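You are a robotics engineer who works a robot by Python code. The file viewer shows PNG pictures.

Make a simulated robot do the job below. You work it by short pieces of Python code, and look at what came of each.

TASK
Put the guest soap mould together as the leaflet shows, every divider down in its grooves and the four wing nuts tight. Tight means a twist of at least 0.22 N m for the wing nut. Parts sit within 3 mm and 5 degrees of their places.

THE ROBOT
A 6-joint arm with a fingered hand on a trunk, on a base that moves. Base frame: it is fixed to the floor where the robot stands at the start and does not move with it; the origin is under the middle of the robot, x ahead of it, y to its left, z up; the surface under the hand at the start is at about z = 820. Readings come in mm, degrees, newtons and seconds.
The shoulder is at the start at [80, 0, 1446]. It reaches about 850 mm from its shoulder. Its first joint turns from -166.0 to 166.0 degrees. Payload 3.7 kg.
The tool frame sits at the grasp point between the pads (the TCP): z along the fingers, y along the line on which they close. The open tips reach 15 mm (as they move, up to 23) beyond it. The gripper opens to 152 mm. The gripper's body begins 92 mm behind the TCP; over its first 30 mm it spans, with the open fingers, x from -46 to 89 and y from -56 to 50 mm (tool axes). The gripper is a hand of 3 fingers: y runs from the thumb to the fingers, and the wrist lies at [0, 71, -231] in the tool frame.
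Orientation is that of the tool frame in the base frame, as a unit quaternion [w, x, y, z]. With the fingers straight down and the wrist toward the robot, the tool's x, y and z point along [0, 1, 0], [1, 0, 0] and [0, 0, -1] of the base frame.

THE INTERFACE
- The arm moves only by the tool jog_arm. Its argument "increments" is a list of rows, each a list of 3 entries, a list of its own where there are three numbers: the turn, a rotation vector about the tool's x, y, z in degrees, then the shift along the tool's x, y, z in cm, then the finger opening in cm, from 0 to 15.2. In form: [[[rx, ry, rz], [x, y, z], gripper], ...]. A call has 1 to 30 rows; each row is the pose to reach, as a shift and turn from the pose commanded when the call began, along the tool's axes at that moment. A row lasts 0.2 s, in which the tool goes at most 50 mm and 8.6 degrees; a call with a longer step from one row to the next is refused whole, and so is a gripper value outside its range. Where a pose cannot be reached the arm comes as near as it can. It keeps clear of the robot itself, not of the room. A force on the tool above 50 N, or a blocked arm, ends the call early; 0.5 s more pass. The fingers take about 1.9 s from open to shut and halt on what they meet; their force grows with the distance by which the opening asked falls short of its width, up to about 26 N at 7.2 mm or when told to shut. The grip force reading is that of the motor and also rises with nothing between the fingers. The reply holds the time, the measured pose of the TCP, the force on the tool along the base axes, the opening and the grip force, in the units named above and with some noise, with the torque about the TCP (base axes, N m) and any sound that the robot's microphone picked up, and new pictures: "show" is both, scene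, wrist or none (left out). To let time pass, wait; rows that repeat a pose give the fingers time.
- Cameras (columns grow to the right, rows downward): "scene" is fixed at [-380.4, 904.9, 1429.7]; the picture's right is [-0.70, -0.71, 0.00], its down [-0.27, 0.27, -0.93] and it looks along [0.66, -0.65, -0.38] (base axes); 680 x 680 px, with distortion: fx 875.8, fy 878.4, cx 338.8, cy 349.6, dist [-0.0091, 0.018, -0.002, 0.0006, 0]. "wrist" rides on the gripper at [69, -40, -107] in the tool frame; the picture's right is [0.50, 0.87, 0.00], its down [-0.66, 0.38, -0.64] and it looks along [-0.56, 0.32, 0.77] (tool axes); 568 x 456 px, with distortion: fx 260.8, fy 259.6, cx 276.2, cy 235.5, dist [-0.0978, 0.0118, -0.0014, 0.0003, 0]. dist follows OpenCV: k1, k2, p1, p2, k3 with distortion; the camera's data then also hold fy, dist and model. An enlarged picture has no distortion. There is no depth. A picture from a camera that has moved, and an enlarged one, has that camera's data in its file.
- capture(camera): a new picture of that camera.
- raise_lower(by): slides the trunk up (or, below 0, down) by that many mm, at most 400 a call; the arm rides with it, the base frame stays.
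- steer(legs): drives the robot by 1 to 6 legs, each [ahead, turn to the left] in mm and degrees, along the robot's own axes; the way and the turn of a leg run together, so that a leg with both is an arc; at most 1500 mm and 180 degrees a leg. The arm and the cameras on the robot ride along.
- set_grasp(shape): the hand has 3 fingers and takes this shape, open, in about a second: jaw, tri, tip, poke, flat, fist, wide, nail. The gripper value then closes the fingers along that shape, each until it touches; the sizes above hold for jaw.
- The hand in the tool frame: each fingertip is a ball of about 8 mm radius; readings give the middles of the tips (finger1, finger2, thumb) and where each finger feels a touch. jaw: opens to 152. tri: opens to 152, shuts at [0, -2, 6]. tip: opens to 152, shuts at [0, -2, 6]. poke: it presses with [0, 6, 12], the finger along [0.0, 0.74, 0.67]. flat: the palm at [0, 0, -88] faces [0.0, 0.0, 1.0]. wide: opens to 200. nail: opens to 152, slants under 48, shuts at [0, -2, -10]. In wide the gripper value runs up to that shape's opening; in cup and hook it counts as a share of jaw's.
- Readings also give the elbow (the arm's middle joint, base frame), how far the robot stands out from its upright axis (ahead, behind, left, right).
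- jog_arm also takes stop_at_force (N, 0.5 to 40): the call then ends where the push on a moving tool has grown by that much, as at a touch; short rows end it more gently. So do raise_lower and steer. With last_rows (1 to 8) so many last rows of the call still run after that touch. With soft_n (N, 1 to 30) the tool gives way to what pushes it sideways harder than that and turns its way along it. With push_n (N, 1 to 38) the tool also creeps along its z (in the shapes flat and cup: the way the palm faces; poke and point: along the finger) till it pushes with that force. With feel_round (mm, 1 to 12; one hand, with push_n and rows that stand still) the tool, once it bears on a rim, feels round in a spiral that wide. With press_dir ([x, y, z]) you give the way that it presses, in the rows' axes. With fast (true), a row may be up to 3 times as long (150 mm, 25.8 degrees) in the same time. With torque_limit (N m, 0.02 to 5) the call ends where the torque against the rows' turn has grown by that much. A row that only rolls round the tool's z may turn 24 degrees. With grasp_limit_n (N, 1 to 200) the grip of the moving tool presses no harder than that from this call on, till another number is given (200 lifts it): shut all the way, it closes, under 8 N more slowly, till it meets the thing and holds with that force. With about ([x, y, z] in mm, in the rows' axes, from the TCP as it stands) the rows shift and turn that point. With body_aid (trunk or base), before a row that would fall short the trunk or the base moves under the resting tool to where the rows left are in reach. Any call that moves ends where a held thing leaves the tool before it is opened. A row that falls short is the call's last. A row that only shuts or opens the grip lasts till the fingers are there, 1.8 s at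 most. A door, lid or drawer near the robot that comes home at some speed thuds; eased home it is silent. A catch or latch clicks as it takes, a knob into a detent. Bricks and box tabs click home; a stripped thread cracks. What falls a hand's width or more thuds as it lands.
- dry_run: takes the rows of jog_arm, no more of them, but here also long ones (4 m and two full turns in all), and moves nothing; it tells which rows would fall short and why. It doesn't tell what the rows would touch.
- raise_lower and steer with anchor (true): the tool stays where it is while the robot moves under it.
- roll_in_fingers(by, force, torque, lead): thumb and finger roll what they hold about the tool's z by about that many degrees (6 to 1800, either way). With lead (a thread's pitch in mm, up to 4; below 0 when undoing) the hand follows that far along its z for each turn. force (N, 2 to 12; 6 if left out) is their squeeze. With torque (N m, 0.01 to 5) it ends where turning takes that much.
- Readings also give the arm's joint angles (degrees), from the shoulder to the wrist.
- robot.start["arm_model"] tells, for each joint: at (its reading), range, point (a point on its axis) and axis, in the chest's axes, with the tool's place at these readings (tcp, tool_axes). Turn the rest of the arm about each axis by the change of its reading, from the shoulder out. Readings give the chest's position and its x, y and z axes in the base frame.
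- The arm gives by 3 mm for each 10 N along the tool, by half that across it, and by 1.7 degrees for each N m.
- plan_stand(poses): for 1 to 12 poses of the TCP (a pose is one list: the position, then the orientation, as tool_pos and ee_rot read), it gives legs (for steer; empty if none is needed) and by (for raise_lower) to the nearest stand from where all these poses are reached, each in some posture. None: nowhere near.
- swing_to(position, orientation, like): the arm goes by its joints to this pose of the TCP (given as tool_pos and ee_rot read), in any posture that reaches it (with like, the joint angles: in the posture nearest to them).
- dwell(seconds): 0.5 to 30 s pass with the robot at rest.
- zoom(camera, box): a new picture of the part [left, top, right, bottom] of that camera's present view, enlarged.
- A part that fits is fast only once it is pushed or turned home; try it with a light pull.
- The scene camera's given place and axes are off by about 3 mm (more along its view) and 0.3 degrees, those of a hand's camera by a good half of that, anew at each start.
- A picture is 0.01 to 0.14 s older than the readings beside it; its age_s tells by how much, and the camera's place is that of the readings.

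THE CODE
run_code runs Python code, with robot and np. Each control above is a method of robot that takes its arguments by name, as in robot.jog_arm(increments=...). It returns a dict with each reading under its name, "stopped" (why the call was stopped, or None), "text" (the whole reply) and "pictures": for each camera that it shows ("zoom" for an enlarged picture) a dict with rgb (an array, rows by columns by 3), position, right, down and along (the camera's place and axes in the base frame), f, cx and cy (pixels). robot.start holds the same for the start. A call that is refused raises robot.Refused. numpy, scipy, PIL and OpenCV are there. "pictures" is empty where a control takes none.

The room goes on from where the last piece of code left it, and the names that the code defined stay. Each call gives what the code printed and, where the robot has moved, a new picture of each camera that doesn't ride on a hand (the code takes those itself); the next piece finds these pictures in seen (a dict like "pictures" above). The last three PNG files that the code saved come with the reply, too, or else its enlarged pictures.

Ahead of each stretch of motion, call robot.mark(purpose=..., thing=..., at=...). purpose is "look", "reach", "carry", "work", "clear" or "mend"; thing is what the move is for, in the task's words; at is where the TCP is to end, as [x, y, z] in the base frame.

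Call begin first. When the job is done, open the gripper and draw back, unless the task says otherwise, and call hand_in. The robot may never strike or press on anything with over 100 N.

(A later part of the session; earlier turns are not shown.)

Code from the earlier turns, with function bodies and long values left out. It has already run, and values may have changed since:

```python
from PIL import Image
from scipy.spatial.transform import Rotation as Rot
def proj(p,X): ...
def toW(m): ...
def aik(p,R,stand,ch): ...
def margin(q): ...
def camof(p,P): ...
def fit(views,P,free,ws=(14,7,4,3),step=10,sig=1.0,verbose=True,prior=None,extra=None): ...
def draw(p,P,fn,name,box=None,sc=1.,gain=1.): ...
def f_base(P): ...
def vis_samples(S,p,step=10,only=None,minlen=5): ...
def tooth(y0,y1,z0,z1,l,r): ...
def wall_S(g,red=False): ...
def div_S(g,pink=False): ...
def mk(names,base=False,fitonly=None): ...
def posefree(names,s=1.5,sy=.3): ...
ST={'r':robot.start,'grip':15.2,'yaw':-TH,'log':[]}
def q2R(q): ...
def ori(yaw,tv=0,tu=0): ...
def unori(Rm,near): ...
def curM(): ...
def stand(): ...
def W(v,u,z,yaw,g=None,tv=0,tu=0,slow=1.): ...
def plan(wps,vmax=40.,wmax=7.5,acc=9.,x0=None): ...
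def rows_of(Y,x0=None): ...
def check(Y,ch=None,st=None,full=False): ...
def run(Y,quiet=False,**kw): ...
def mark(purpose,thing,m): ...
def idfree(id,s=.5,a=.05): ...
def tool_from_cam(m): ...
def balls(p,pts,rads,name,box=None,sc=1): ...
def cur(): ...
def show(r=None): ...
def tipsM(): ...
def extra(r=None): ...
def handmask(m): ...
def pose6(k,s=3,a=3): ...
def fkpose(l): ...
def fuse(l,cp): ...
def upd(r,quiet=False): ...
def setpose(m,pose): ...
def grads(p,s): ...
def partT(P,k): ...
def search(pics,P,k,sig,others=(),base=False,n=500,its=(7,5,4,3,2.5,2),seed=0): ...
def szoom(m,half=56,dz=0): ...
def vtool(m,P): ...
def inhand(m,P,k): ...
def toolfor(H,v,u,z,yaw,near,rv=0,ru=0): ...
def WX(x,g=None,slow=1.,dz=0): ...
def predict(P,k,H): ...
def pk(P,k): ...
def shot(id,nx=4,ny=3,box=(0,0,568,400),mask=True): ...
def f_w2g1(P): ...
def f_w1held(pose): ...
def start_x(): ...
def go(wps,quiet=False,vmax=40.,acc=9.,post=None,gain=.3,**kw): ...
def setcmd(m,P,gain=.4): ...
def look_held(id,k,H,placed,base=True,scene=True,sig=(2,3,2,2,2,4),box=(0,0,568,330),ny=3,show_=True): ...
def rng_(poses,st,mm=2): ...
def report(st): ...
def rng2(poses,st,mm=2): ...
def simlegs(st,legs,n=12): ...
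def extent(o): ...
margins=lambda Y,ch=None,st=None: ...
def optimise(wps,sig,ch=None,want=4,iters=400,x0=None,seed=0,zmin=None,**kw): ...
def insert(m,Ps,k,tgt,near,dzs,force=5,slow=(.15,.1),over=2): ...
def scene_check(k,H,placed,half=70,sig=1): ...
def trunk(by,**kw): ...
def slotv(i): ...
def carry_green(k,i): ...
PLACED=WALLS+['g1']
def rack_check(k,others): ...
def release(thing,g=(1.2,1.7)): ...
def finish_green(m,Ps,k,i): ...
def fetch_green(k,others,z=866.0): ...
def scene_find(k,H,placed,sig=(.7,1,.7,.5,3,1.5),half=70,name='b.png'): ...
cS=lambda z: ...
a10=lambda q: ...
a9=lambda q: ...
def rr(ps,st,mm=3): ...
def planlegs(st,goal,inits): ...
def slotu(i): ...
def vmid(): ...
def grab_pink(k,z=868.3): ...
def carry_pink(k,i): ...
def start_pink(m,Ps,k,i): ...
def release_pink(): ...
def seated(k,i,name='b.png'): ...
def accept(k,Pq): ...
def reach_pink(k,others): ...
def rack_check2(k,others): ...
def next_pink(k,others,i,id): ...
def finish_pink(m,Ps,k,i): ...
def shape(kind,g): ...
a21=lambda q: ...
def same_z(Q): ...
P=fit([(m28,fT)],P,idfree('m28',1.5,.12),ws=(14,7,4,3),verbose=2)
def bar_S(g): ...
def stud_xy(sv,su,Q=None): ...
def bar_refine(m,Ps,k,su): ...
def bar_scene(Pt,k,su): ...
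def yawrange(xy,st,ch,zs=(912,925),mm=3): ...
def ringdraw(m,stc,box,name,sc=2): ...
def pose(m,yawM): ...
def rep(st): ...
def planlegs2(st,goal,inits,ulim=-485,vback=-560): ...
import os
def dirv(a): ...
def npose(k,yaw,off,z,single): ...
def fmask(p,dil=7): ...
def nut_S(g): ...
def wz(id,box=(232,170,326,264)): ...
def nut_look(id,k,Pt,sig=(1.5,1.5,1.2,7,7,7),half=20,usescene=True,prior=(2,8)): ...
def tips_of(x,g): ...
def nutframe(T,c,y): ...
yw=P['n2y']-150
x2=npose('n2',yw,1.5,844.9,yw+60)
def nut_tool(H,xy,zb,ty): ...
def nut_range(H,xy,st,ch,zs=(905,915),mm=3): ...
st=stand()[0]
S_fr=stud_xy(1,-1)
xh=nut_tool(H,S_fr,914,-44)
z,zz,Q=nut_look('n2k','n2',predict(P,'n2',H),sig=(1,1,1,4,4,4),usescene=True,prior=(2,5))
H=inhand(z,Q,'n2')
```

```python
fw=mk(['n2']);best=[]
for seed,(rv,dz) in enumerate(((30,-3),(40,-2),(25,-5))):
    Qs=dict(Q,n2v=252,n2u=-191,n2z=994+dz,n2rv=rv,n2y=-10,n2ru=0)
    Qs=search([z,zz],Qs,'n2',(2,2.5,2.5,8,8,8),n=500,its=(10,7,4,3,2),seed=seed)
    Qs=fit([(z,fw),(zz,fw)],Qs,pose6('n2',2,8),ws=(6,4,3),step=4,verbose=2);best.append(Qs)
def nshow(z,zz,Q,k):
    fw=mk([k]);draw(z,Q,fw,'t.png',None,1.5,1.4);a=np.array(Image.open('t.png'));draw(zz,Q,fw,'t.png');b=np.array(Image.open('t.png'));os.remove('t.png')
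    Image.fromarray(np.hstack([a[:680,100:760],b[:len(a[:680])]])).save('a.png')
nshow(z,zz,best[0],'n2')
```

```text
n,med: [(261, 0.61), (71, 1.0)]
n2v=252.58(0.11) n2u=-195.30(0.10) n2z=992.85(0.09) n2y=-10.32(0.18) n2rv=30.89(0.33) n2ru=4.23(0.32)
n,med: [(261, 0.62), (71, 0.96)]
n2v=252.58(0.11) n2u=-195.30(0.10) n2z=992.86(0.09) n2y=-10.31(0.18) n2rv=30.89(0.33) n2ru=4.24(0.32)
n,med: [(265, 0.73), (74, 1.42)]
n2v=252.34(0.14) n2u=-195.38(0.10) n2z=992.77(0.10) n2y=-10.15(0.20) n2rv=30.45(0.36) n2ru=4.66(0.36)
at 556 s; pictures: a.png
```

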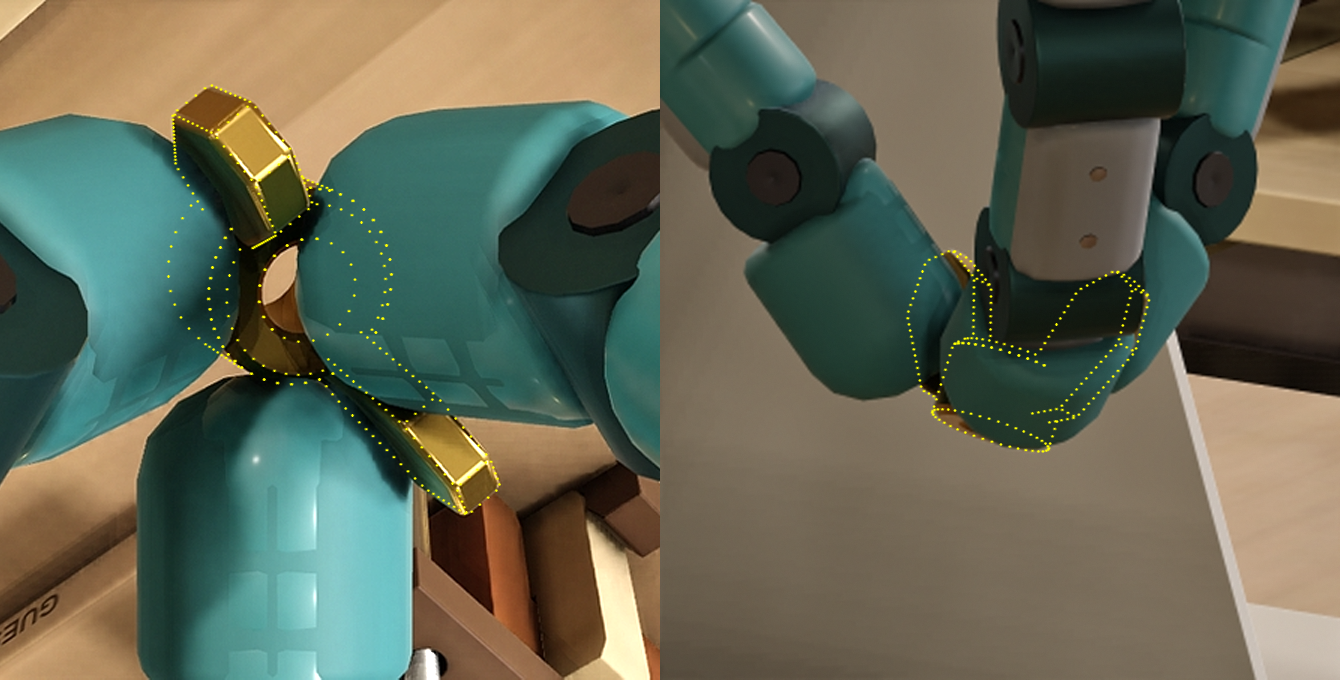

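```python
Q=best[0];H0=inhand(z,Q,'n2')
r=upd(robot.dwell(seconds=0.5));extra(r)
z,zz,Q=nut_look('n2k','n2',predict(P,'n2',H0),sig=(.7,.7,.7,3,3,3),prior=(2,5))
H=inhand(z,Q,'n2')
for h in (H0,H): print(h[1],Rot.from_matrix(h[0]).as_euler('ZYX',degrees=True))
print(nut_range(H,S_fr,*stand()))
for y in range(-170,0,20):
    x=nut_tool(H,S_fr,908,y);q=aik(x[:3],ori(*x[3:]),*stand());print(x.round(1),None if q is None else q.round(),round(margin(q)))
```

```text
t 556.6 M [ 251.56 -197.06 1010.61 -160.88    0.24   -0.01] F [ 1.   0.5 -0.2] T [-0.01 -0.02  0.02] gap 13.8 gf 4.7 stop: None
mean force: [-0.08, 0.05, -0.15] | fingertips: [[9.7, 5.3, 4.5], [-10.5, 5.6, 4.1], [0.4, -12.0, 4.8]] | touch: [[5.6, 5.9, 10.8], [-5.0, 7.1, 12.1], [2.0, -6.2, 7.0]] | joint angles: [1.6, 43.0, 0.0, 55.1, 17.5, -61.6, 152.4]
n,med: [(266, 0.66), (66, 0.95)]
n2v=251.98(0.12) n2u=-195.25(0.10) n2z=993.10(0.09) n2y=-10.32(0.18) n2rv=30.75(0.34) n2ru=4.36(0.32)
[-1.7  -0.94 17.64] [ -60.53   -4.54 -149.11]
[-1.59 -0.92 17.51] [ -60.55   -4.6  -149.29]
(-152, -26)
[ 128.3 -111.   923.9 -170.    -6.3  -30.4] [ -26.   28.   59.  -33.  -65. -170.] 2
[ 125.7 -111.   923.9 -150.     4.4  -30.7] [-25.  20.  74. -21. -61. 166.] 6
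[ 123.3 -111.9  923.9 -130.    14.7  -27.3] [-21.  13.  84.  -5. -58. 139.] 33
[ 121.3 -113.6  923.9 -110.    23.1  -20.7] [-16.   9.  90.  13. -62. 109.] 52
[ 120.  -115.8  923.9  -90.    28.8  -11.5] [ -9.   8.  91.  28. -71.  82.] 44
[ 119.6 -118.4  923.9  -70.    31.    -1. ] [ -2.  10.  88.  37. -85.  59.] 30
[ 120.  -121.   923.9  -50.    29.5    9.7] [  2.  15.  80.  39. -99.  39.] 16
[ 121.3 -123.2  923.9  -30.    24.4   19.2] [   5.   23.   69.   35. -109.   18.] 6
[ 123.3 -124.9  923.9  -10.    16.3   26.4] [   5.   33.   52.   27. -113.   -4.] 2
at 557 s; pictures: scene, a.png
```

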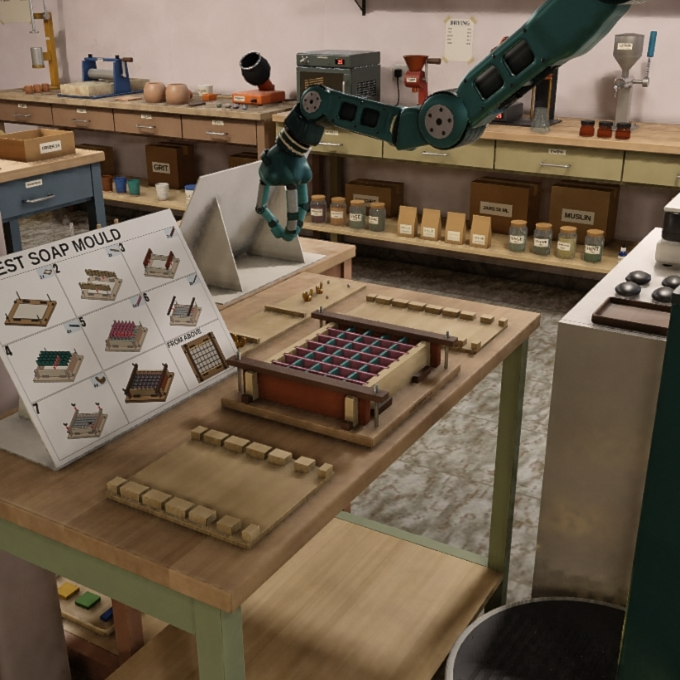

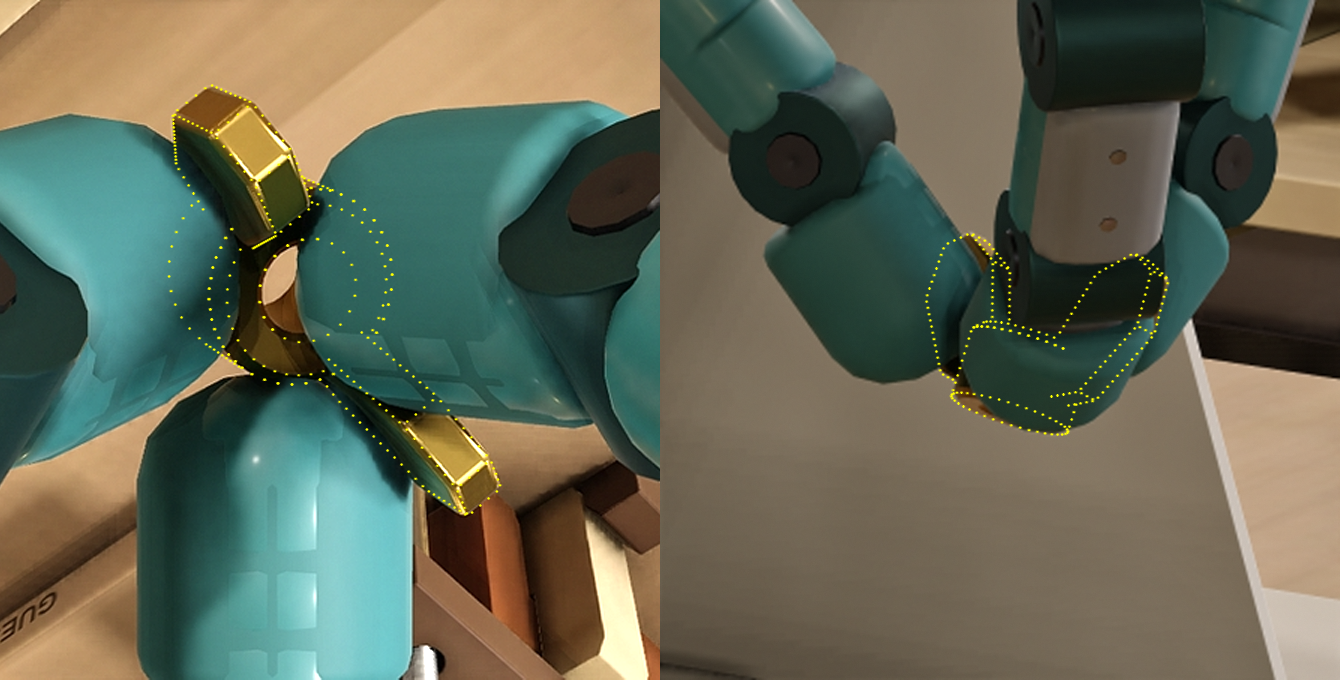

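```python
ST['chain']=curM()
xh=nut_tool(H,S_fr,916,-30);print(xh)
wps=[W(190,-160,990,-100,None,16,-3),WX(xh+[8,-3,14,-6,1,-2]),WX(xh,slow=.4)]
Y=plan(wps,x0=start_x(),vmax=36,wmax=6.8);check(Y,full=True)
```

```text
[ 121.33 -123.2   931.94  -30.     24.37   19.2 ]
[ 250. -196. 1010. -160.    1.   -0.    1.] [  2.  43.  56.  18. -62. 151.] 21
[ 248. -195. 1010. -157.    1.   -1.    1.] [  2.  41.  58.  20. -63. 148.] 24
[ 243. -192. 1009. -153.    3.   -1.    1.] [  2.  40.  61.  22. -64. 144.] 28
[ 237. -188. 1008. -147.    4.   -2.    1.] [  2.  38.  64.  25. -66. 137.] 35
[ 231. -184. 1006. -141.    6.   -2.    1.] [  2.  36.  67.  28. -69. 131.] 41
[ 224. -180. 1004. -134.    8.   -2.    1.] [  2.  34.  70.  31. -71. 124.] 44
[ 217. -176. 1001. -128.   10.   -3.    1.] [  2.  32.  72.  33. -74. 117.] 41
[ 211. -172.  999. -121.   11.   -3.    1.] [  2.  31.  73.  35. -76. 111.] 39
[ 204. -168.  996. -114.   13.   -3.    1.] [  2.  30.  75.  37. -79. 105.] 36
[ 198. -164.  993. -108.   14.   -3.    1.] [  2.  29.  76.  38. -82.  99.] 33
[ 191. -161.  991. -101.   16.   -3.    1.] [  2.  28.  77.  39. -86.  93.] 29
[ 185. -157.  988.  -95.   17.   -3.    1.] [  2.  27.  77.  39. -89.  87.] 26
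[ 179. -153.  985.  -88.   18.   -2.    1.] [  2.  27.  78.  40. -92.  81.] 23
[ 173. -150.  981.  -82.   20.   -0.    1.] [  2.  26.  78.  41. -95.  75.] 20
[ 167. -146.  978.  -75.   21.    2.    1.] [  3.  26.  78.  41. -98.  69.] 17
[ 162. -143.  975.  -69.   22.    4.    1.] [   3.   25.   77.   42. -100.   63.] 15
[ 156. -140.  971.  -63.   23.    7.    1.] [   4.   25.   77.   42. -103.   56.] 12
[ 151. -137.  966.  -56.   24.    9.    1.] [   4.   24.   76.   42. -105.   49.] 10
[ 145. -133.  961.  -50.   25.   12.    1.] [   5.   24.   76.   42. -107.   43.] 8
[ 138. -130.  956.  -44.   25.   14.    1.] [   5.   23.   75.   41. -109.   36.] 6
[ 133. -128.  950.  -39.   25.   16.    1.] [   5.   23.   74.   39. -110.   30.] 5
[ 129. -126.  946.  -36.   25.   17.    1.] [   5.   23.   74.   38. -110.   26.] 5
[ 126. -125.  941.  -33.   25.   18.    1.] [   5.   23.   73.   37. -110.   23.] 5
[ 123. -124.  935.  -31.   25.   19.    1.] [   5.   23.   71.   36. -110.   20.] 5
[ 121. -123.  932.  -30.   24.   19.    1.] [   5.   23.   71.   36. -110.   19.] 5
25 rows; min margin 4.7 at row 23; max joint step 7
at 557 s; pictures: none, as the robot has not moved
```

```python
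go(Y);extra()
m=shot('n2m',4,3,(0,0,568,400));fmask(m,15);m['mask']|=False
Pt=predict(P,'n2',H)
Pt=fit([(m,mk(PLACED,True))],Pt,idfree('n2m',.8,.1),ws=(8,4,3),verbose=2)
Pt=predict(Pt,'n2',H)
z=wz('n2m');zz=fmask(szoom([*S_fr,915],20),9);fw=mk(['n2'])
Q=search([z,zz],Pt,'n2',(1,1,1,3,3,3),n=400,its=(9,6,4,3,2));Q=fit([(z,fw),(zz,fw)],Q,pose6('n2',2,5),ws=(5,4,3),step=4,verbose=2)
print('pred',pk(Pt,'n2'));nshow(z,zz,Q,'n2');draw(m,Q,mk(PLACED+['n2'],True),'b.png',(0,0,2200,1300),.55,1.1)
```

```text
t 561.9 M [ 121.96 -122.68  932.19  -30.18   24.11   19.15] F [-0.1 -0.1  0. ] T [-0.03 -0.02  0.  ] gap 13.8 gf 5.2 stop: None
  rows 25 margin 5 err [ 0.62  0.52  0.25 -0.18 -0.26 -0.05]
fingertips: [[9.7, 5.3, 4.5], [-10.5, 5.6, 4.1], [0.4, -12.0, 4.8]] | touch: [[6.2, 6.1, 11.2], [-4.6, 6.8, 11.1], [2.4, -6.6, 7.6]] | joint angles: [4.6, 23.0, 0.0, 70.2, 35.9, -110.3, 19.3]
n,med: [(702, 0.9)]
n2m_x=0.02(0.22) n2m_y=-0.28(0.22) n2m_z=0.27(0.22) n2m_a=0.05(0.07) n2m_b=-0.03(0.07) n2m_c=-0.03(0.05)
n,med: [(274, 0.82), (206, 0.62)]
n2v=127.40(0.09) n2u=-117.77(0.09) n2z=916.32(0.06) n2y=118.55(0.13) n2rv=1.42(0.28) n2ru=0.57(0.28)
pred [ 127.58 -117.86  916.22  119.17    0.26   -0.17]
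at 562 s; pictures: scene, a.png, b.png
```

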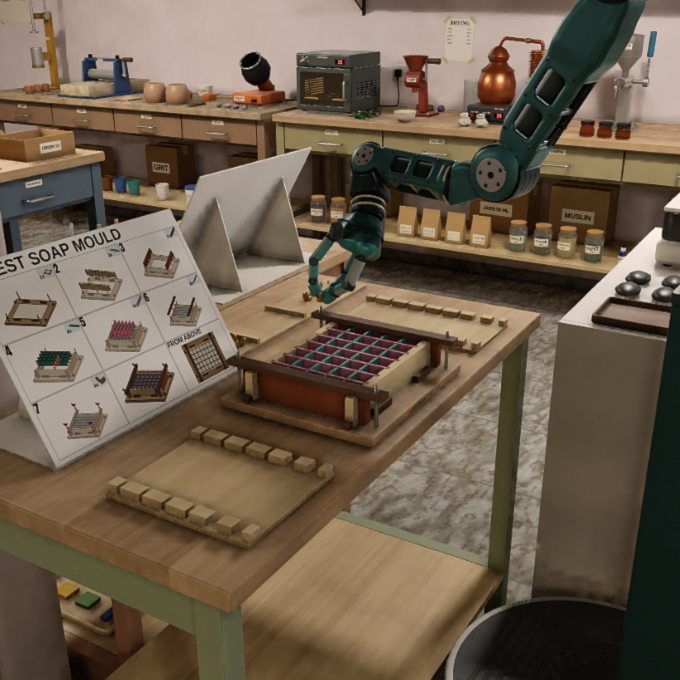

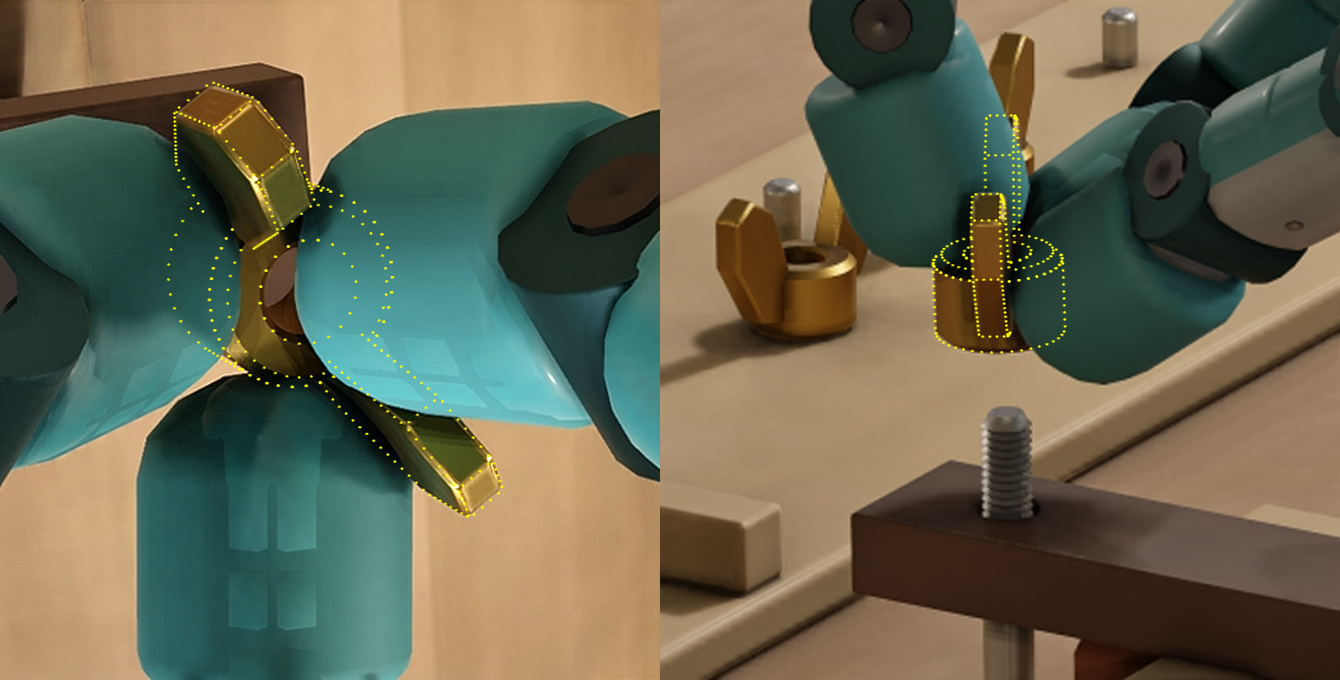

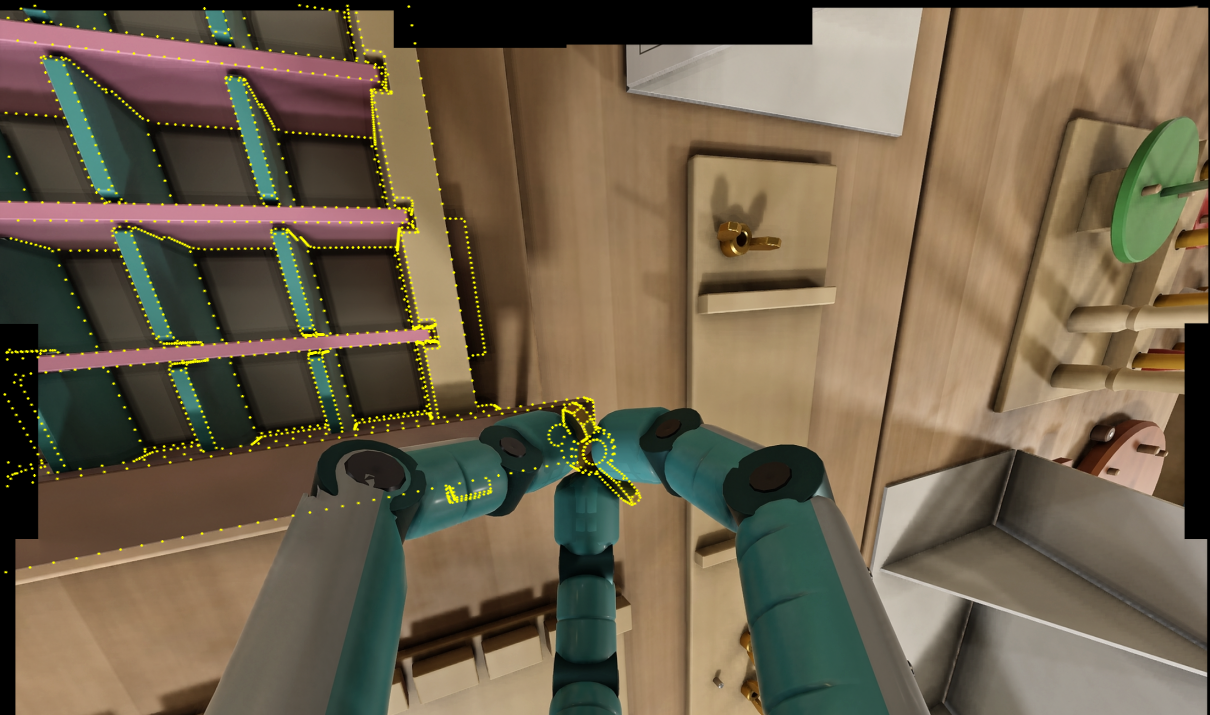

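```python
pc=camof(zz,Q)
for zt in (906.5,907.5,908.5): print(zt,proj(pc,toW([*S_fr,zt]))[0].round(1))
H=inhand(z,Q,'n2');print(H[1],Rot.from_matrix(H[0]).as_euler('ZYX',degrees=True))
setcmd(z,Q,.5)
xa=nut_tool(H,S_fr,909.5,-30);xb=nut_tool(H,S_fr,903,-30);print(xa,xb)
r=go([WX(xa,slow=.06),WX(xb,slow=.018)],stop_at_force=1.5);extra()
def nut_on(id,k,H,xy,sig=(.7,.7,.7,3,3,3),half=20):
    Pt=predict(P,k,H);z=wz(id);zz=fmask(szoom([*xy,Pt[k+'z']+4],half),9);fw=mk([k])
    Q=search([z,zz],Pt,k,sig,n=300,its=(9,6,4,3,2));Q=fit([(z,fw),(zz,fw)],Q,pose6(k,2,5)|idfree(id,.5,.05),ws=(5,4,3),step=4)
    print('pred',pk(Pt,k),'off',pk(Q,k)[:2]-xy);nshow(z,zz,Q,k);return z,zz,Q
z,zz,Q=nut_on('n2n','n2',H,S_fr)
```

```text
906.5 [346.4 415.7]
907.5 [346.3 407.6]
908.5 [346.2 399.5]
[-1.63 -0.96 16.93] [ -60.39   -5.61 -148.16]
visual tool [ 122.06 -122.41  931.82  -30.16   24.06   19.2 ] minus fused [ 0.11  0.27 -0.37  0.01 -0.04  0.05] minus chain [ 0.54  0.63 -0.2  -0.11 -0.22  0.01]
[ 121.46 -123.35  924.81  -30.     24.96   20.46] [ 121.46 -123.35  918.31  -30.     24.96   20.46]
t 564.7 M [ 120.65 -123.26  919.    -29.83   24.8    20.37] F [-0.8  0.  -0.7] T [-0.   -0.01  0.01] gap 13.8 gf 4.9 stop: None
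  rows 13 margin 5 err [-0.81  0.09  0.69  0.17 -0.16 -0.09]
fingertips: [[9.7, 5.3, 4.5], [-10.5, 5.6, 4.1], [0.4, -12.0, 4.8]] | touch: [[6.0, 6.0, 10.9], [-4.8, 7.2, 11.7], [2.1, -6.5, 7.7]] | joint angles: [5.3, 22.8, 0.0, 67.1, 36.0, -107.8, 15.9]
n,med: [(273, 0.55), (222, 0.72)]
n2v=126.73(0.29) n2u=-118.33(0.47) n2z=903.61(0.19) n2y=118.74(0.14) n2rv=-0.85(0.30) n2ru=-0.27(0.32)
pred [ 126.18 -118.31  903.67  118.95    0.17    0.09] off [-0.3   0.03]
at 565 s; pictures: scene, a.png
```

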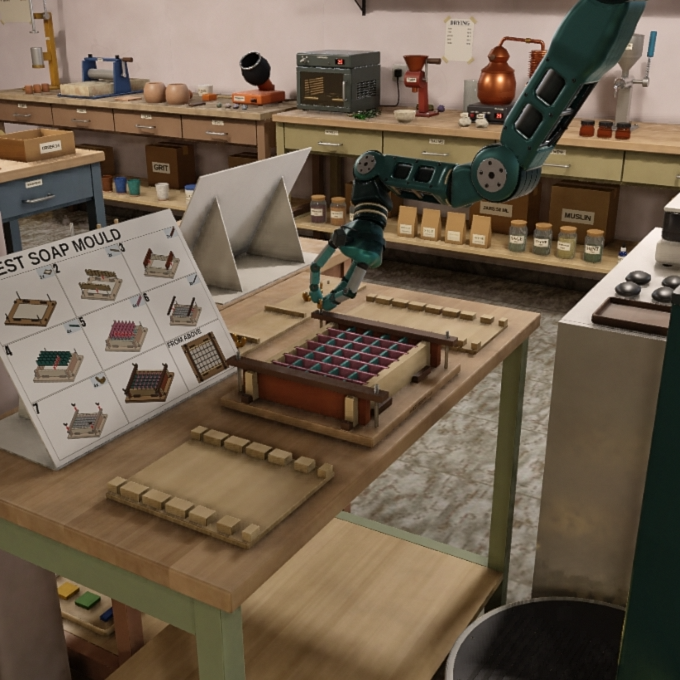

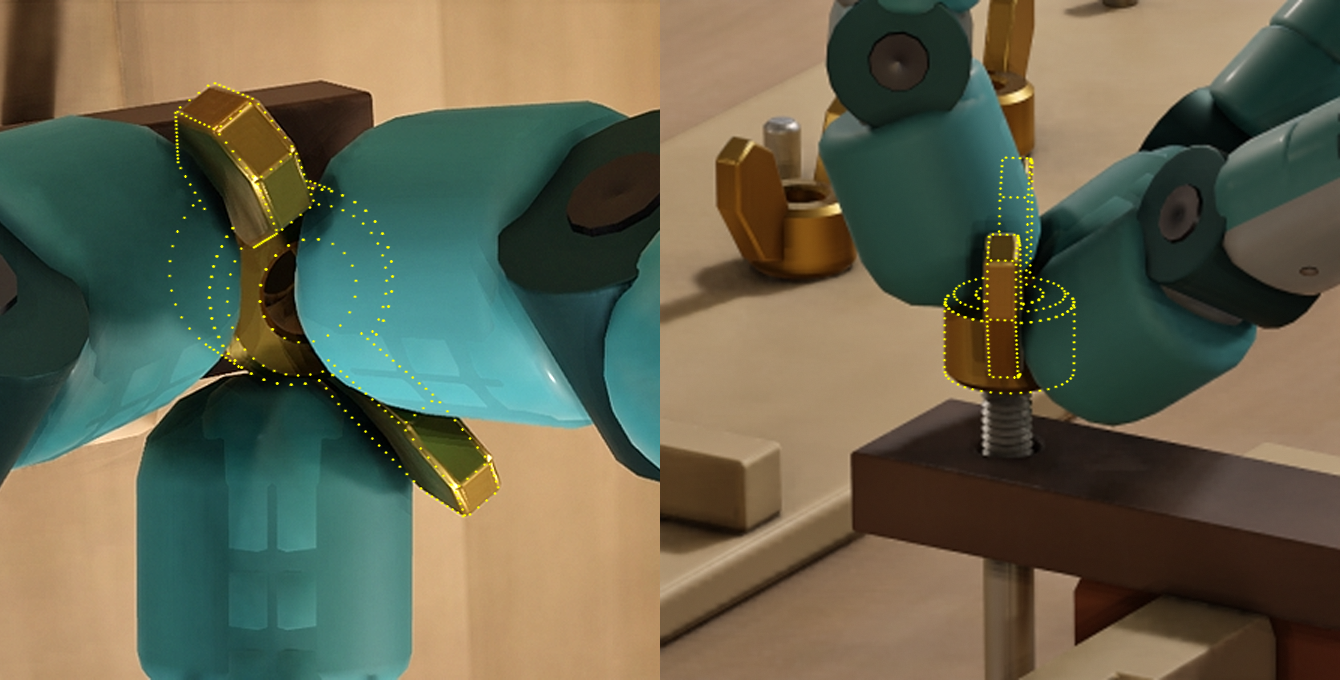

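```python
xb=nut_tool(H,S_fr,898.8,-30)
r=go([WX(xb,slow=.018)],stop_at_force=1.5);extra()
z,zz,Q=nut_on('n2n','n2',H,S_fr)
```

```text
t 566.6 M [ 120.63 -123.28  914.5   -29.8    24.76   20.32] F [-0.7  0.9 -0.7] T [ 0.01 -0.01  0.  ] gap 13.7 gf 4.7 stop: None
  rows 7 margin 8 err [-0.83  0.07  0.39  0.2  -0.2  -0.14]
fingertips: [[9.7, 5.3, 4.5], [-10.5, 5.6, 4.1], [0.4, -12.0, 4.8]] | touch: [[7.4, 6.0, 11.5], [-5.3, 7.1, 11.7], [2.2, -5.9, 6.8]] | joint angles: [5.3, 23.0, 0.0, 65.8, 35.7, -106.9, 15.2]
n,med: [(270, 0.61), (224, 0.8)]
n2v=127.00(0.30) n2u=-118.21(0.48) n2z=898.56(0.19) n2y=118.30(0.16) n2rv=0.02(0.32) n2ru=0.27(0.38)
pred [ 126.15 -118.34  899.16  118.97    0.22    0.13] off [-0.03  0.16]
at 567 s; pictures: scene, a.png
```

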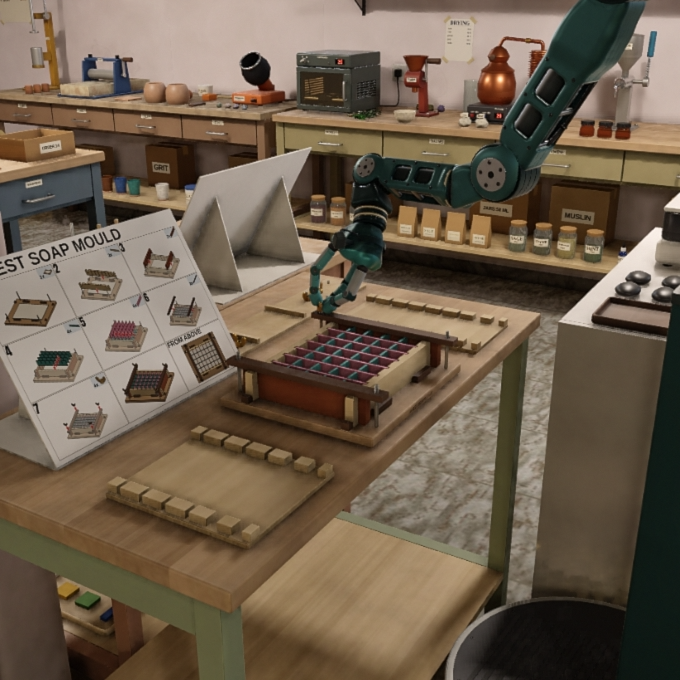

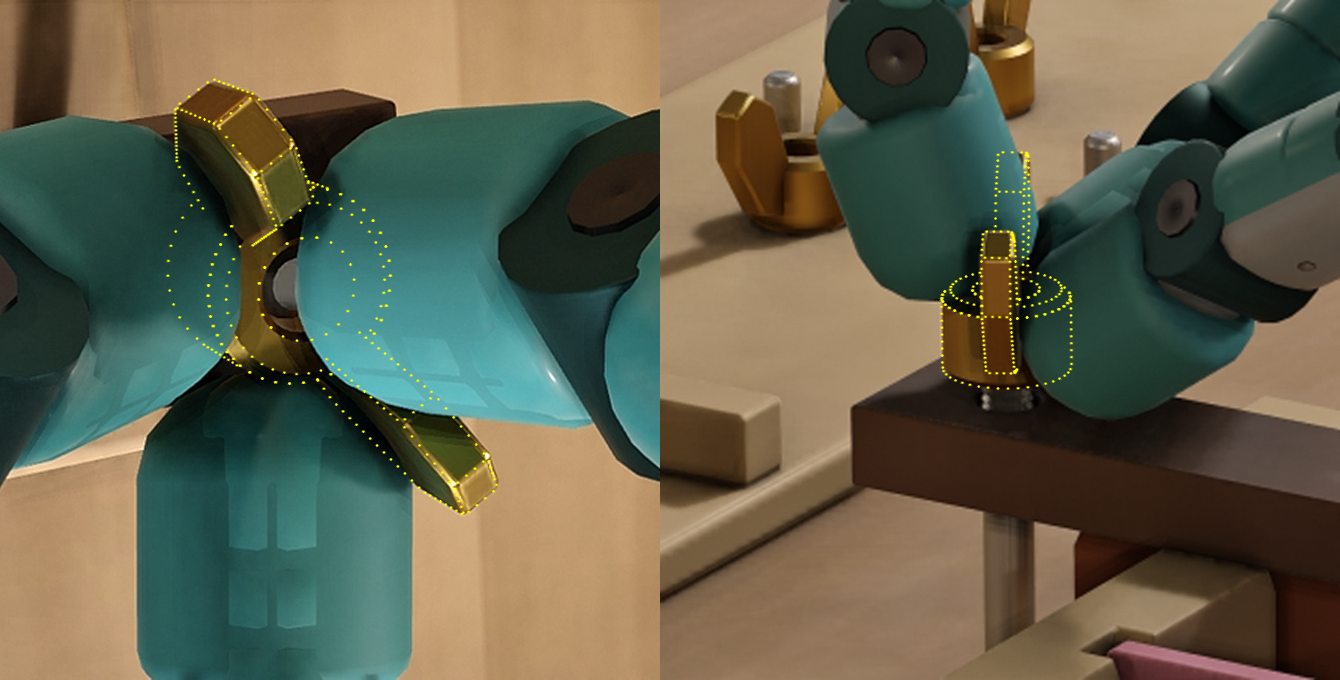

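```python
xb=nut_tool(H,S_fr,895.0,-30)
r=go([WX(xb,slow=.016)],stop_at_force=1.5);extra()
z,zz,Q=nut_on('n2n','n2',H,S_fr);print(tipsM().round(1))
```

```text
t 568.0 M [ 120.65 -123.33  914.15  -29.83   24.81   20.3 ] F [0.4 0.5 0.3] T [ 0.01 -0.    0.  ] gap 13.8 gf 4.4 stop: stopped in row 4: the force on the tool changed by as much as was asked; the commanded pose now lies on the row's line, as far along as the tool got
  rows 7 margin 9 err [-0.57  0.   -0.04  0.12 -0.1  -0.11]
fingertips: [[9.7, 5.3, 4.5], [-10.5, 5.6, 4.1], [0.4, -12.0, 4.8]] | touch: [[7.1, 6.0, 11.0], [-5.2, 7.4, 10.7], [2.1, -6.5, 6.7]] | joint angles: [5.3, 23.0, 0.0, 65.7, 35.7, -106.8, 15.2] | stopped in row 4: the force on the tool changed by as much as was asked; the commanded pose now lies on the row's line, as far along as the tool got
n,med: [(266, 0.65), (213, 0.72)]
n2v=127.05(0.30) n2u=-118.28(0.48) n2z=898.48(0.19) n2y=118.09(0.14) n2rv=-0.32(0.29) n2ru=0.14(0.36)
pred [ 126.18 -118.39  898.82  118.94    0.2     0.15] off [0.02 0.09]
[[ 130.6 -117.1  916.2]
 [ 122.9 -133.1  906.5]
 [ 112.9 -115.   908. ]]
at 568 s; pictures: scene, a.png
```

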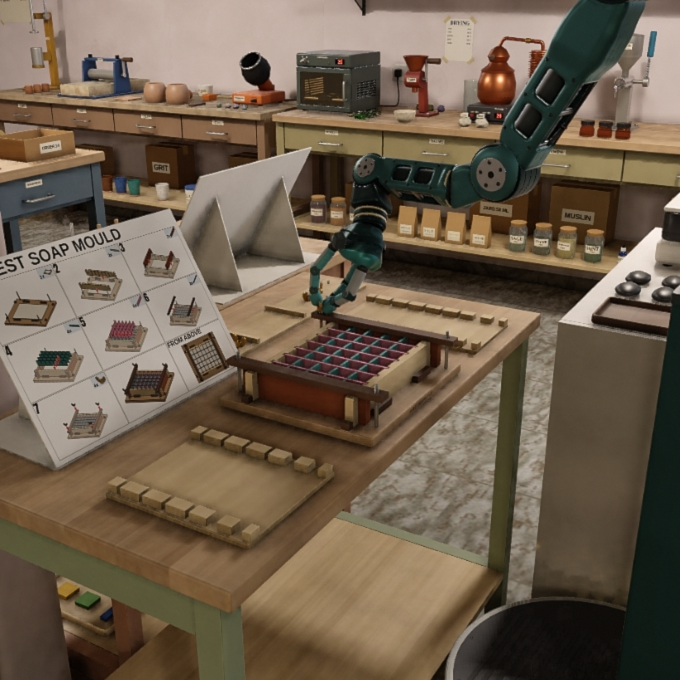

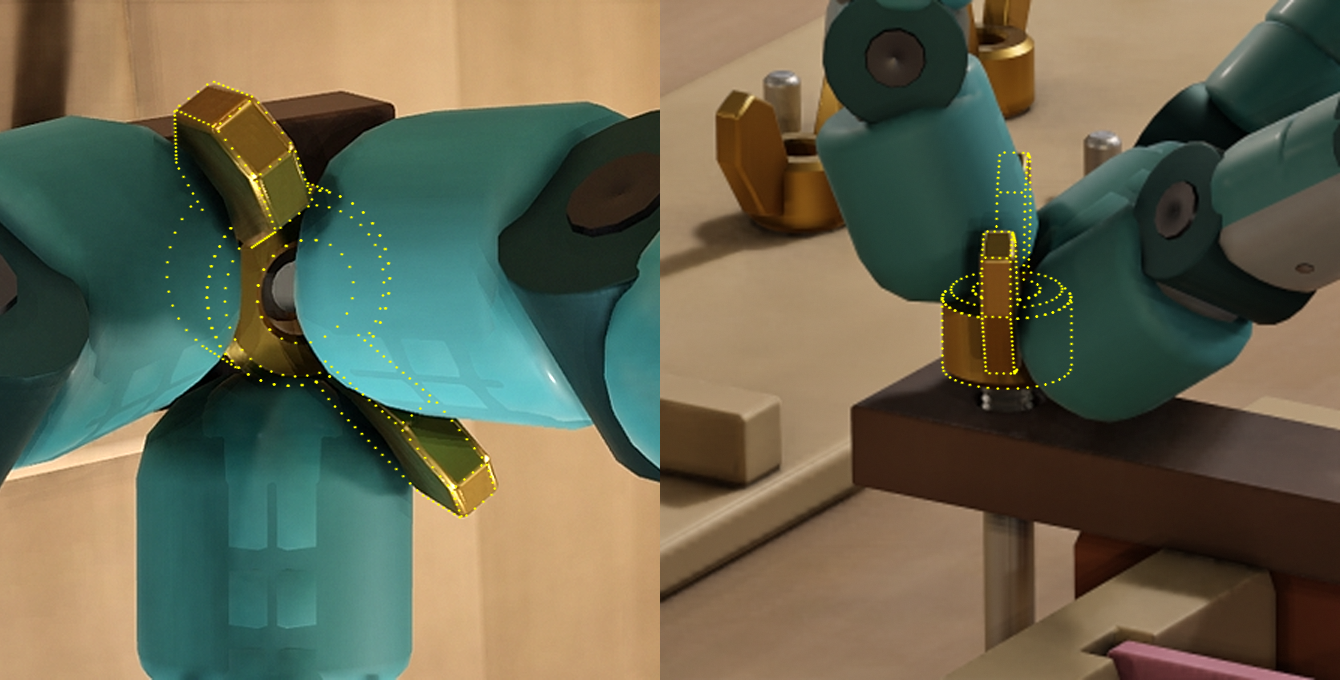

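```python
def orbit(x,c,a,dz=0):
    """pose x turned by a degrees about the vertical through c"""
    R=Rot.from_euler('z',a,degrees=True).as_matrix();p=x[:3].copy();p[:2]=c+R[:2,:2]@(p[:2]-c);p[2]+=dz
    return np.r_[p,unori(R@ori(*x[3:6]),x[3]+a)]
def ramp(total,step,a0=2.5):
    n=int(np.ceil(abs(total)/step))+1
    while True:
        w=np.minimum(np.minimum(np.arange(1,n+1),np.arange(n,0,-1))*a0+a0*.3,step)
        if w.sum()>=abs(total): break
        n+=1
    return np.cumsum(w)/w.sum()*total
x0=start_x();print(x0,curM())
Y=np.array([np.r_[orbit(x0,np.array(S_fr),a),ST['grip']] for a in ramp(-125,7.8)]);check(Y)
mark('work','wing nut',Y[-1])
dn_=(ori(*x0[3:6]).T@np.array([0,0,-1.])).round(4).tolist();print(dn_)
r=go(Y,push_n=2,press_dir=dn_,torque_limit=0.2);extra()
z,zz,Q=nut_on('n2n','n2',H,S_fr);print(tipsM().round(1))
```

```text
[ 121.21 -123.33  914.19  -29.94   24.9    20.42] [ 120.65 -123.33  914.15  -29.83   24.81   20.3 ]
18 rows; min margin -1.9 at row 17; max joint step 12
[-0.4985, -0.1885, 0.8461]
[ 121. -123.  914.  -33.   26.   19.    1.] [   5.   22.   68.   37. -105.   19.] 10
[ 121. -122.  914.  -39.   28.   16.    1.] [   5.   19.   72.   38. -103.   24.] 12
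[ 120. -121.  914.  -46.   30.   13.    1.] [  4.  16.  76.  39. -99.  32.] 16
[ 120. -121.  914.  -54.   31.    8.    1.] [  2.  14.  80.  40. -94.  40.] 21
[ 119. -120.  914.  -62.   32.    4.    1.] [  0.  11.  83.  39. -88.  48.] 27
[ 119. -118.  914.  -69.   32.   -0.    1.] [ -2.   9.  86.  38. -83.  56.] 32
[ 119. -117.  914.  -77.   32.   -4.    1.] [ -4.   8.  88.  35. -77.  65.] 38
[ 120. -116.  914.  -85.   31.   -9.    1.] [ -7.   7.  89.  32. -72.  74.] 43
[ 120. -115.  914.  -92.   30.  -13.    1.] [-10.   7.  89.  27. -67.  83.] 48
[ 120. -115.  914. -100.   28.  -16.    1.] [-13.   7.  89.  21. -62.  94.] 52
[ 121. -114.  914. -108.   25.  -20.    1.] [-15.   8.  88.  15. -59. 105.] 49
[ 122. -113.  914. -115.   22.  -23.    1.] [-18.   9.  87.   7. -56. 117.] 46
[ 122. -112.  914. -123.   19.  -26.    1.] [-20.  11.  84.  -0. -55. 129.] 43
[ 123. -112.  914. -131.   15.  -28.    1.] [-22.  13.  81.  -8. -55. 141.] 31
[ 124. -111.  914. -138.   11.  -30.    1.] [-24.  15.  78. -15. -56. 152.] 20
[ 125. -111.  914. -146.    7.  -31.    1.] [-25.  18.  74. -21. -57. 162.] 10
[ 126. -111.  914. -152.    4.  -32.    1.] [-25.  20.  70. -25. -58. 170.] 2
[ 126. -111.  914. -155.    2.  -32.    1.] [-26.  22.  68. -27. -59. 174.] -2
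18 rows; min margin -1.9 at row 17; max joint step 12
Traceback (most recent call last):
  File "code150", line 16, in <module>
    r=go(Y,push_n=2,press_dir=dn_,torque_limit=0.2);extra()
  File "code43", line 9, in go
    check(Y,full=True);raise RuntimeError('margin/rows')
                       ^^^^^^^^^^^^^^^^^^^^^^^^^^^^^^^^^
RuntimeError: margin/rows
at 568 s; pictures: none, as the robot has not moved
```

```python
Y=np.array([np.r_[orbit(x0,np.array(S_fr),a),ST['grip']] for a in ramp(-120,7.8)]);check(Y)
mark('work','wing nut',Y[-1])
r=go(Y,push_n=2,press_dir=dn_,torque_limit=0.2);extra()
z,zz,Q=nut_on('n2n','n2',H,S_fr);print(tipsM().round(1))
```

```text
18 rows; min margin 4.5 at row 17; max joint step 11
t 572.1 M [ 125.85 -109.5   914.85 -150.19    5.12  -31.83] F [0.4 2.8 1.7] T [-0.01  0.01  0.04] gap 12.0 gf 2.4 stop: None
  rows 18 margin 5 err [ 0.21  1.34  0.66 -0.25 -0.12 -0.05]
fingertips: [[9.7, 5.3, 4.5], [-8.8, 4.9, 5.0], [-0.3, -10.5, 3.8]] | touch: [[7.1, 5.6, 10.8], [-3.6, 4.2, 8.1], [3.8, -7.8, 6.8]] | joint angles: [-25.4, 19.8, 0.0, 70.7, -23.9, -57.8, 168.0]
n,med: [(197, 1.1), (137, 1.12)]
n2v=126.24(0.28) n2u=-118.77(0.42) n2z=898.47(0.18) n2y=5.91(0.26) n2rv=0.03(0.45) n2ru=5.23(0.35)
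pred [ 127.35 -116.81  899.54   -1.4     0.04    0.02] off [-0.79 -0.4 ]
[[ 126.2 -121.3  916.9]
 [ 117.8 -107.9  907.2]
 [ 135.2 -106.6  909.5]]
at 572 s; pictures: scene, a.png
```

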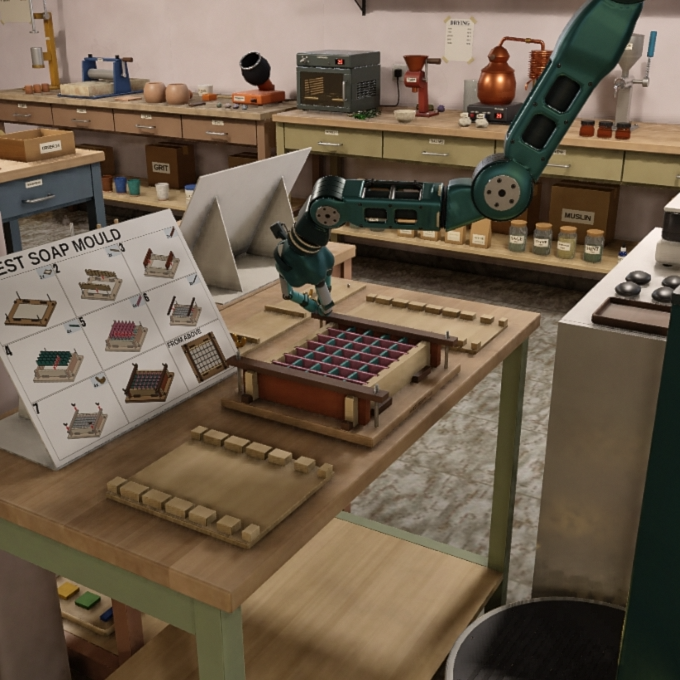

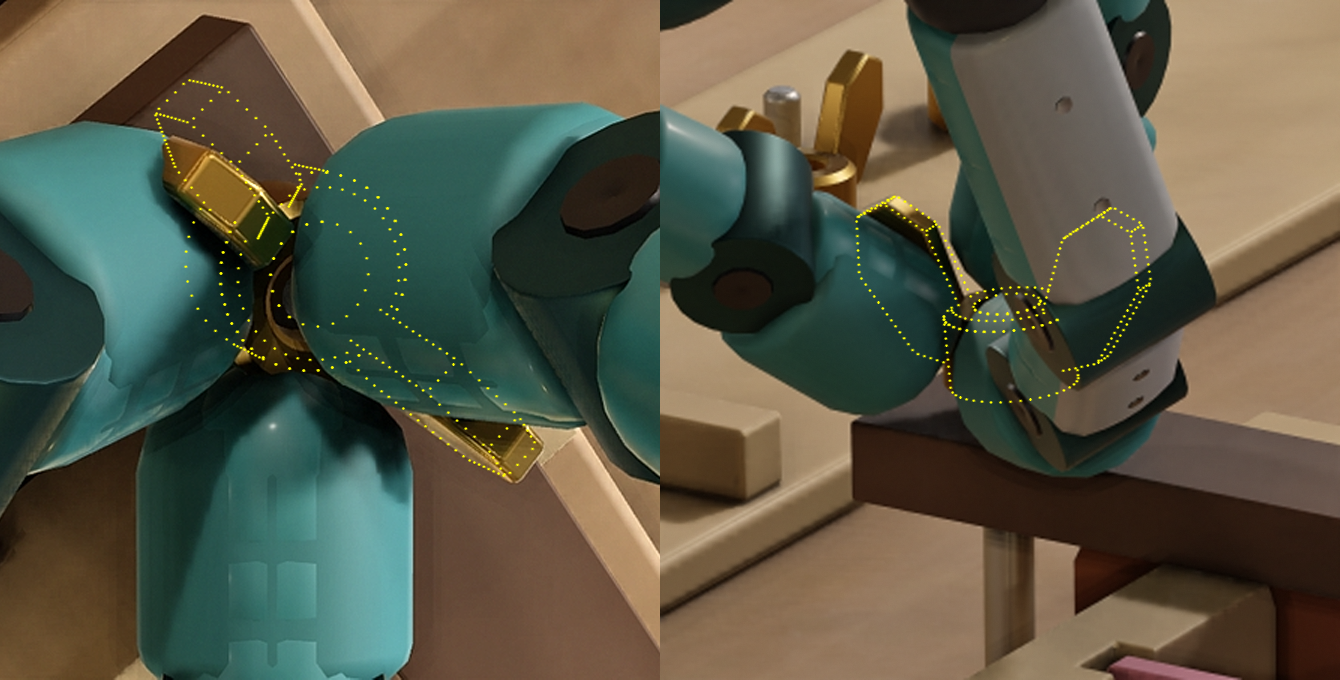

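```python
TIPAZ={0:60,1:-60,2:180}
def tip_tool(i,g):
    r=g*5+8.3;return np.array([[.866*r,.5*r,6],[-.866*r,.5*r,6],[0,-r,6]][i])
def pose_for_tip(i,g,pos,yaw,tv=0,tu=0):
    return np.r_[np.array(pos,float)-ori(yaw,tv,tu)@tip_tool(i,g),yaw,tv,tu]
def tips3(y): return np.array([y[:3]+ori(*y[3:6])@tip_tool(i,y[6]) for i in range(3)])
RHO=17.5;c=np.array(S_fr);x0=curM();ST['chain']=x0.copy();t0=tipsM()[2]
a_start=9+52;t1=np.r_[c+RHO*dirv(a_start),898.3+16]
Y=[]
for s,g in zip((0.,.1,.28,.5,.72,.9,1.),(2.2,3.0,3.8,4.5,5.1,5.5,5.5)):
    k=min(1,.25+s*1.5);o=x0[3:]*(1-s)+np.array([-140,0,0])*s
    Y.append(np.r_[pose_for_tip(2,g,t0*(1-k)+t1*k,*o),g])
Y=np.array(Y)
for y in Y: print(y.round(1),np.c_[nutframe(tips3(y)[:,:2],c,9),tips3(y)[:,2]-898.3].round(0).tolist())
check(Y)
```

```text
[ 117.9 -111.1  919.4 -150.2    5.1  -31.8    2.2] [[-11.0, -11.0, 26.0], [-23.0, 16.0, 10.0], [10.0, 11.0, 12.0]]
[ 114.7 -113.2  920.9 -149.2    4.6  -28.6    3. ] [[-15.0, -16.0, 28.0], [-30.0, 17.0, 10.0], [10.0, 12.0, 13.0]]
[ 111.9 -115.8  922.5 -147.3    3.7  -22.9    3.8] [[-18.0, -22.0, 29.0], [-36.0, 17.0, 12.0], [10.0, 13.0, 14.0]]
[ 109.9 -118.5  923.8 -145.1    2.6  -15.9    4.5] [[-19.0, -29.0, 28.0], [-42.0, 17.0, 15.0], [11.0, 14.0, 16.0]]
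[ 108.4 -122.3  922.7 -142.9    1.4   -8.9    5.1] [[-20.0, -35.0, 24.0], [-48.0, 16.0, 16.0], [11.0, 14.0, 16.0]]
[ 107.6 -125.2  921.3 -141.     0.5   -3.2    5.5] [[-20.0, -40.0, 19.0], [-51.0, 14.0, 16.0], [11.0, 14.0, 16.0]]
[ 108.1 -126.1  920.3 -140.     0.     0.     5.5] [[-19.0, -40.0, 16.0], [-51.0, 13.0, 16.0], [11.0, 14.0, 16.0]]
7 rows; min margin 4.6 at row 0; max joint step 11
at 572 s; pictures: none, as the robot has not moved
```

```python
y0=np.r_[x0+[0,0,2.5,0,0,0],2.3];t0=tips3(y0)[2];Y=[y0]
for s,g in zip((.08,.25,.48,.72,.9,1.),(3.1,3.9,4.6,5.1,5.5,5.5)):
    k=min(1,.2+s*1.1);o=x0[3:]*(1-s)+np.array([-140,0,0])*s
    Y.append(np.r_[pose_for_tip(2,g,t0*(1-k)+t1*k,*o),g])
Y=np.array(Y)
for y in Y: print(y.round(1),np.c_[nutframe(tips3(y)[:,:2],c,9),tips3(y)[:,2]-898.3].round(0).tolist())
mark('work','wing nut',Y[-1]);r=go(Y);extra();print(tipsM().round(1))
def nut_at(id,k,xy,zb,yaw,sy=15,box=(0,0,568,400),half=20,show_=True,bar=None):
    m=fmask(shot(id,4,3,box),11);zz=fmask(szoom([*xy,zb+5],half),9)
    Pt=dict(P,**{k+'v':xy[0],k+'u':xy[1],k+'z':zb,k+'y':yaw,k+'rv':0.,k+'ru':0.});fw=mk([k])
    Pt=fit([(m,mk(PLACED+[k],True,PLACED))],Pt,idfree(id,.8,.1),ws=(8,4,3),verbose=False)
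    Q=search([m,zz],Pt,k,(.4,.4,.8,sy,1,1),n=300,its=(9,6,4,3,2))
    Q=fit([(m,fw),(zz,fw)],Q,{k+'v':.4,k+'u':.4,k+'z':1.5,k+'y':8,k+'rv':3,k+'ru':3}|idfree(id,.5,.03),ws=(5,4,3),step=4)
    if show_:
        cc=proj(camof(m,Q),toW([*xy,zb+10]))[0].astype(int);draw(m,Q,fw,'t.png',(cc[0]-170,cc[1]-170,cc[0]+170,cc[1]+170),2,1.3);a=np.array(Image.open('t.png'))
        draw(zz,Q,fw,'t.png');b=np.array(Image.open('t.png'));os.remove('t.png');n=min(len(a),len(b));Image.fromarray(np.hstack([a[:n],b[:n]])).save('a.png')
    return m,zz,Q
m,zz,Q=nut_at('n2c','n2',S_fr,898.2,5)
```

```text
[ 125.9 -109.5  917.4 -150.2    5.1  -31.8    2.3] [[-3.0, -11.0, 24.0], [-15.0, 16.0, 7.0], [19.0, 12.0, 10.0]]
[ 120.2 -111.7  919.7 -149.4    4.7  -29.3    3.1] [[-9.0, -16.0, 28.0], [-24.0, 18.0, 9.0], [16.0, 12.0, 12.0]]
[ 115.8 -115.   921.2 -147.6    3.8  -23.9    3.9] [[-14.0, -23.0, 29.0], [-33.0, 18.0, 11.0], [15.0, 13.0, 13.0]]
[ 111.6 -118.8  922.4 -145.3    2.7  -16.6    4.6] [[-18.0, -30.0, 27.0], [-41.0, 17.0, 13.0], [13.0, 13.0, 14.0]]
[ 108.5 -122.4  922.7 -142.9    1.4   -8.9    5.1] [[-20.0, -35.0, 24.0], [-48.0, 16.0, 16.0], [11.0, 14.0, 16.0]]
[ 107.6 -125.2  921.3 -141.     0.5   -3.2    5.5] [[-20.0, -40.0, 19.0], [-51.0, 14.0, 16.0], [11.0, 14.0, 16.0]]
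[ 108.1 -126.1  920.3 -140.     0.     0.     5.5] [[-19.0, -40.0, 16.0], [-51.0, 13.0, 16.0], [11.0, 14.0, 16.0]]
t 574.0 M [ 107.6  -127.12  919.37 -139.85   -0.19    0.18] F [-0.2 -1.2 -0.1] T [-0.01  0.   -0.02] gap 58.6 gf 0.0 stop: None
  rows 7 margin 5 err [-0.5  -1.05 -0.93  0.15 -0.19  0.18]
fingertips: [[31.1, 17.6, 5.9], [-31.0, 17.9, 6.1], [0.1, -38.2, 6.5]] | joint angles: [-3.3, 15.8, 0.0, 82.8, 26.8, -68.5, 136.4]
[[ 114.2 -162.2  913.3]
 [  73.9 -115.   913.4]
 [ 136.8 -102.5  912.9]]
n,med: [(384, 0.39), (503, 0.49)]
n2v=126.77(0.17) n2u=-117.93(0.26) n2z=898.34(0.11) n2y=11.14(0.24) n2rv=0.02(0.27) n2ru=-0.00(0.19)
at 574 s; pictures: scene, a.png
```

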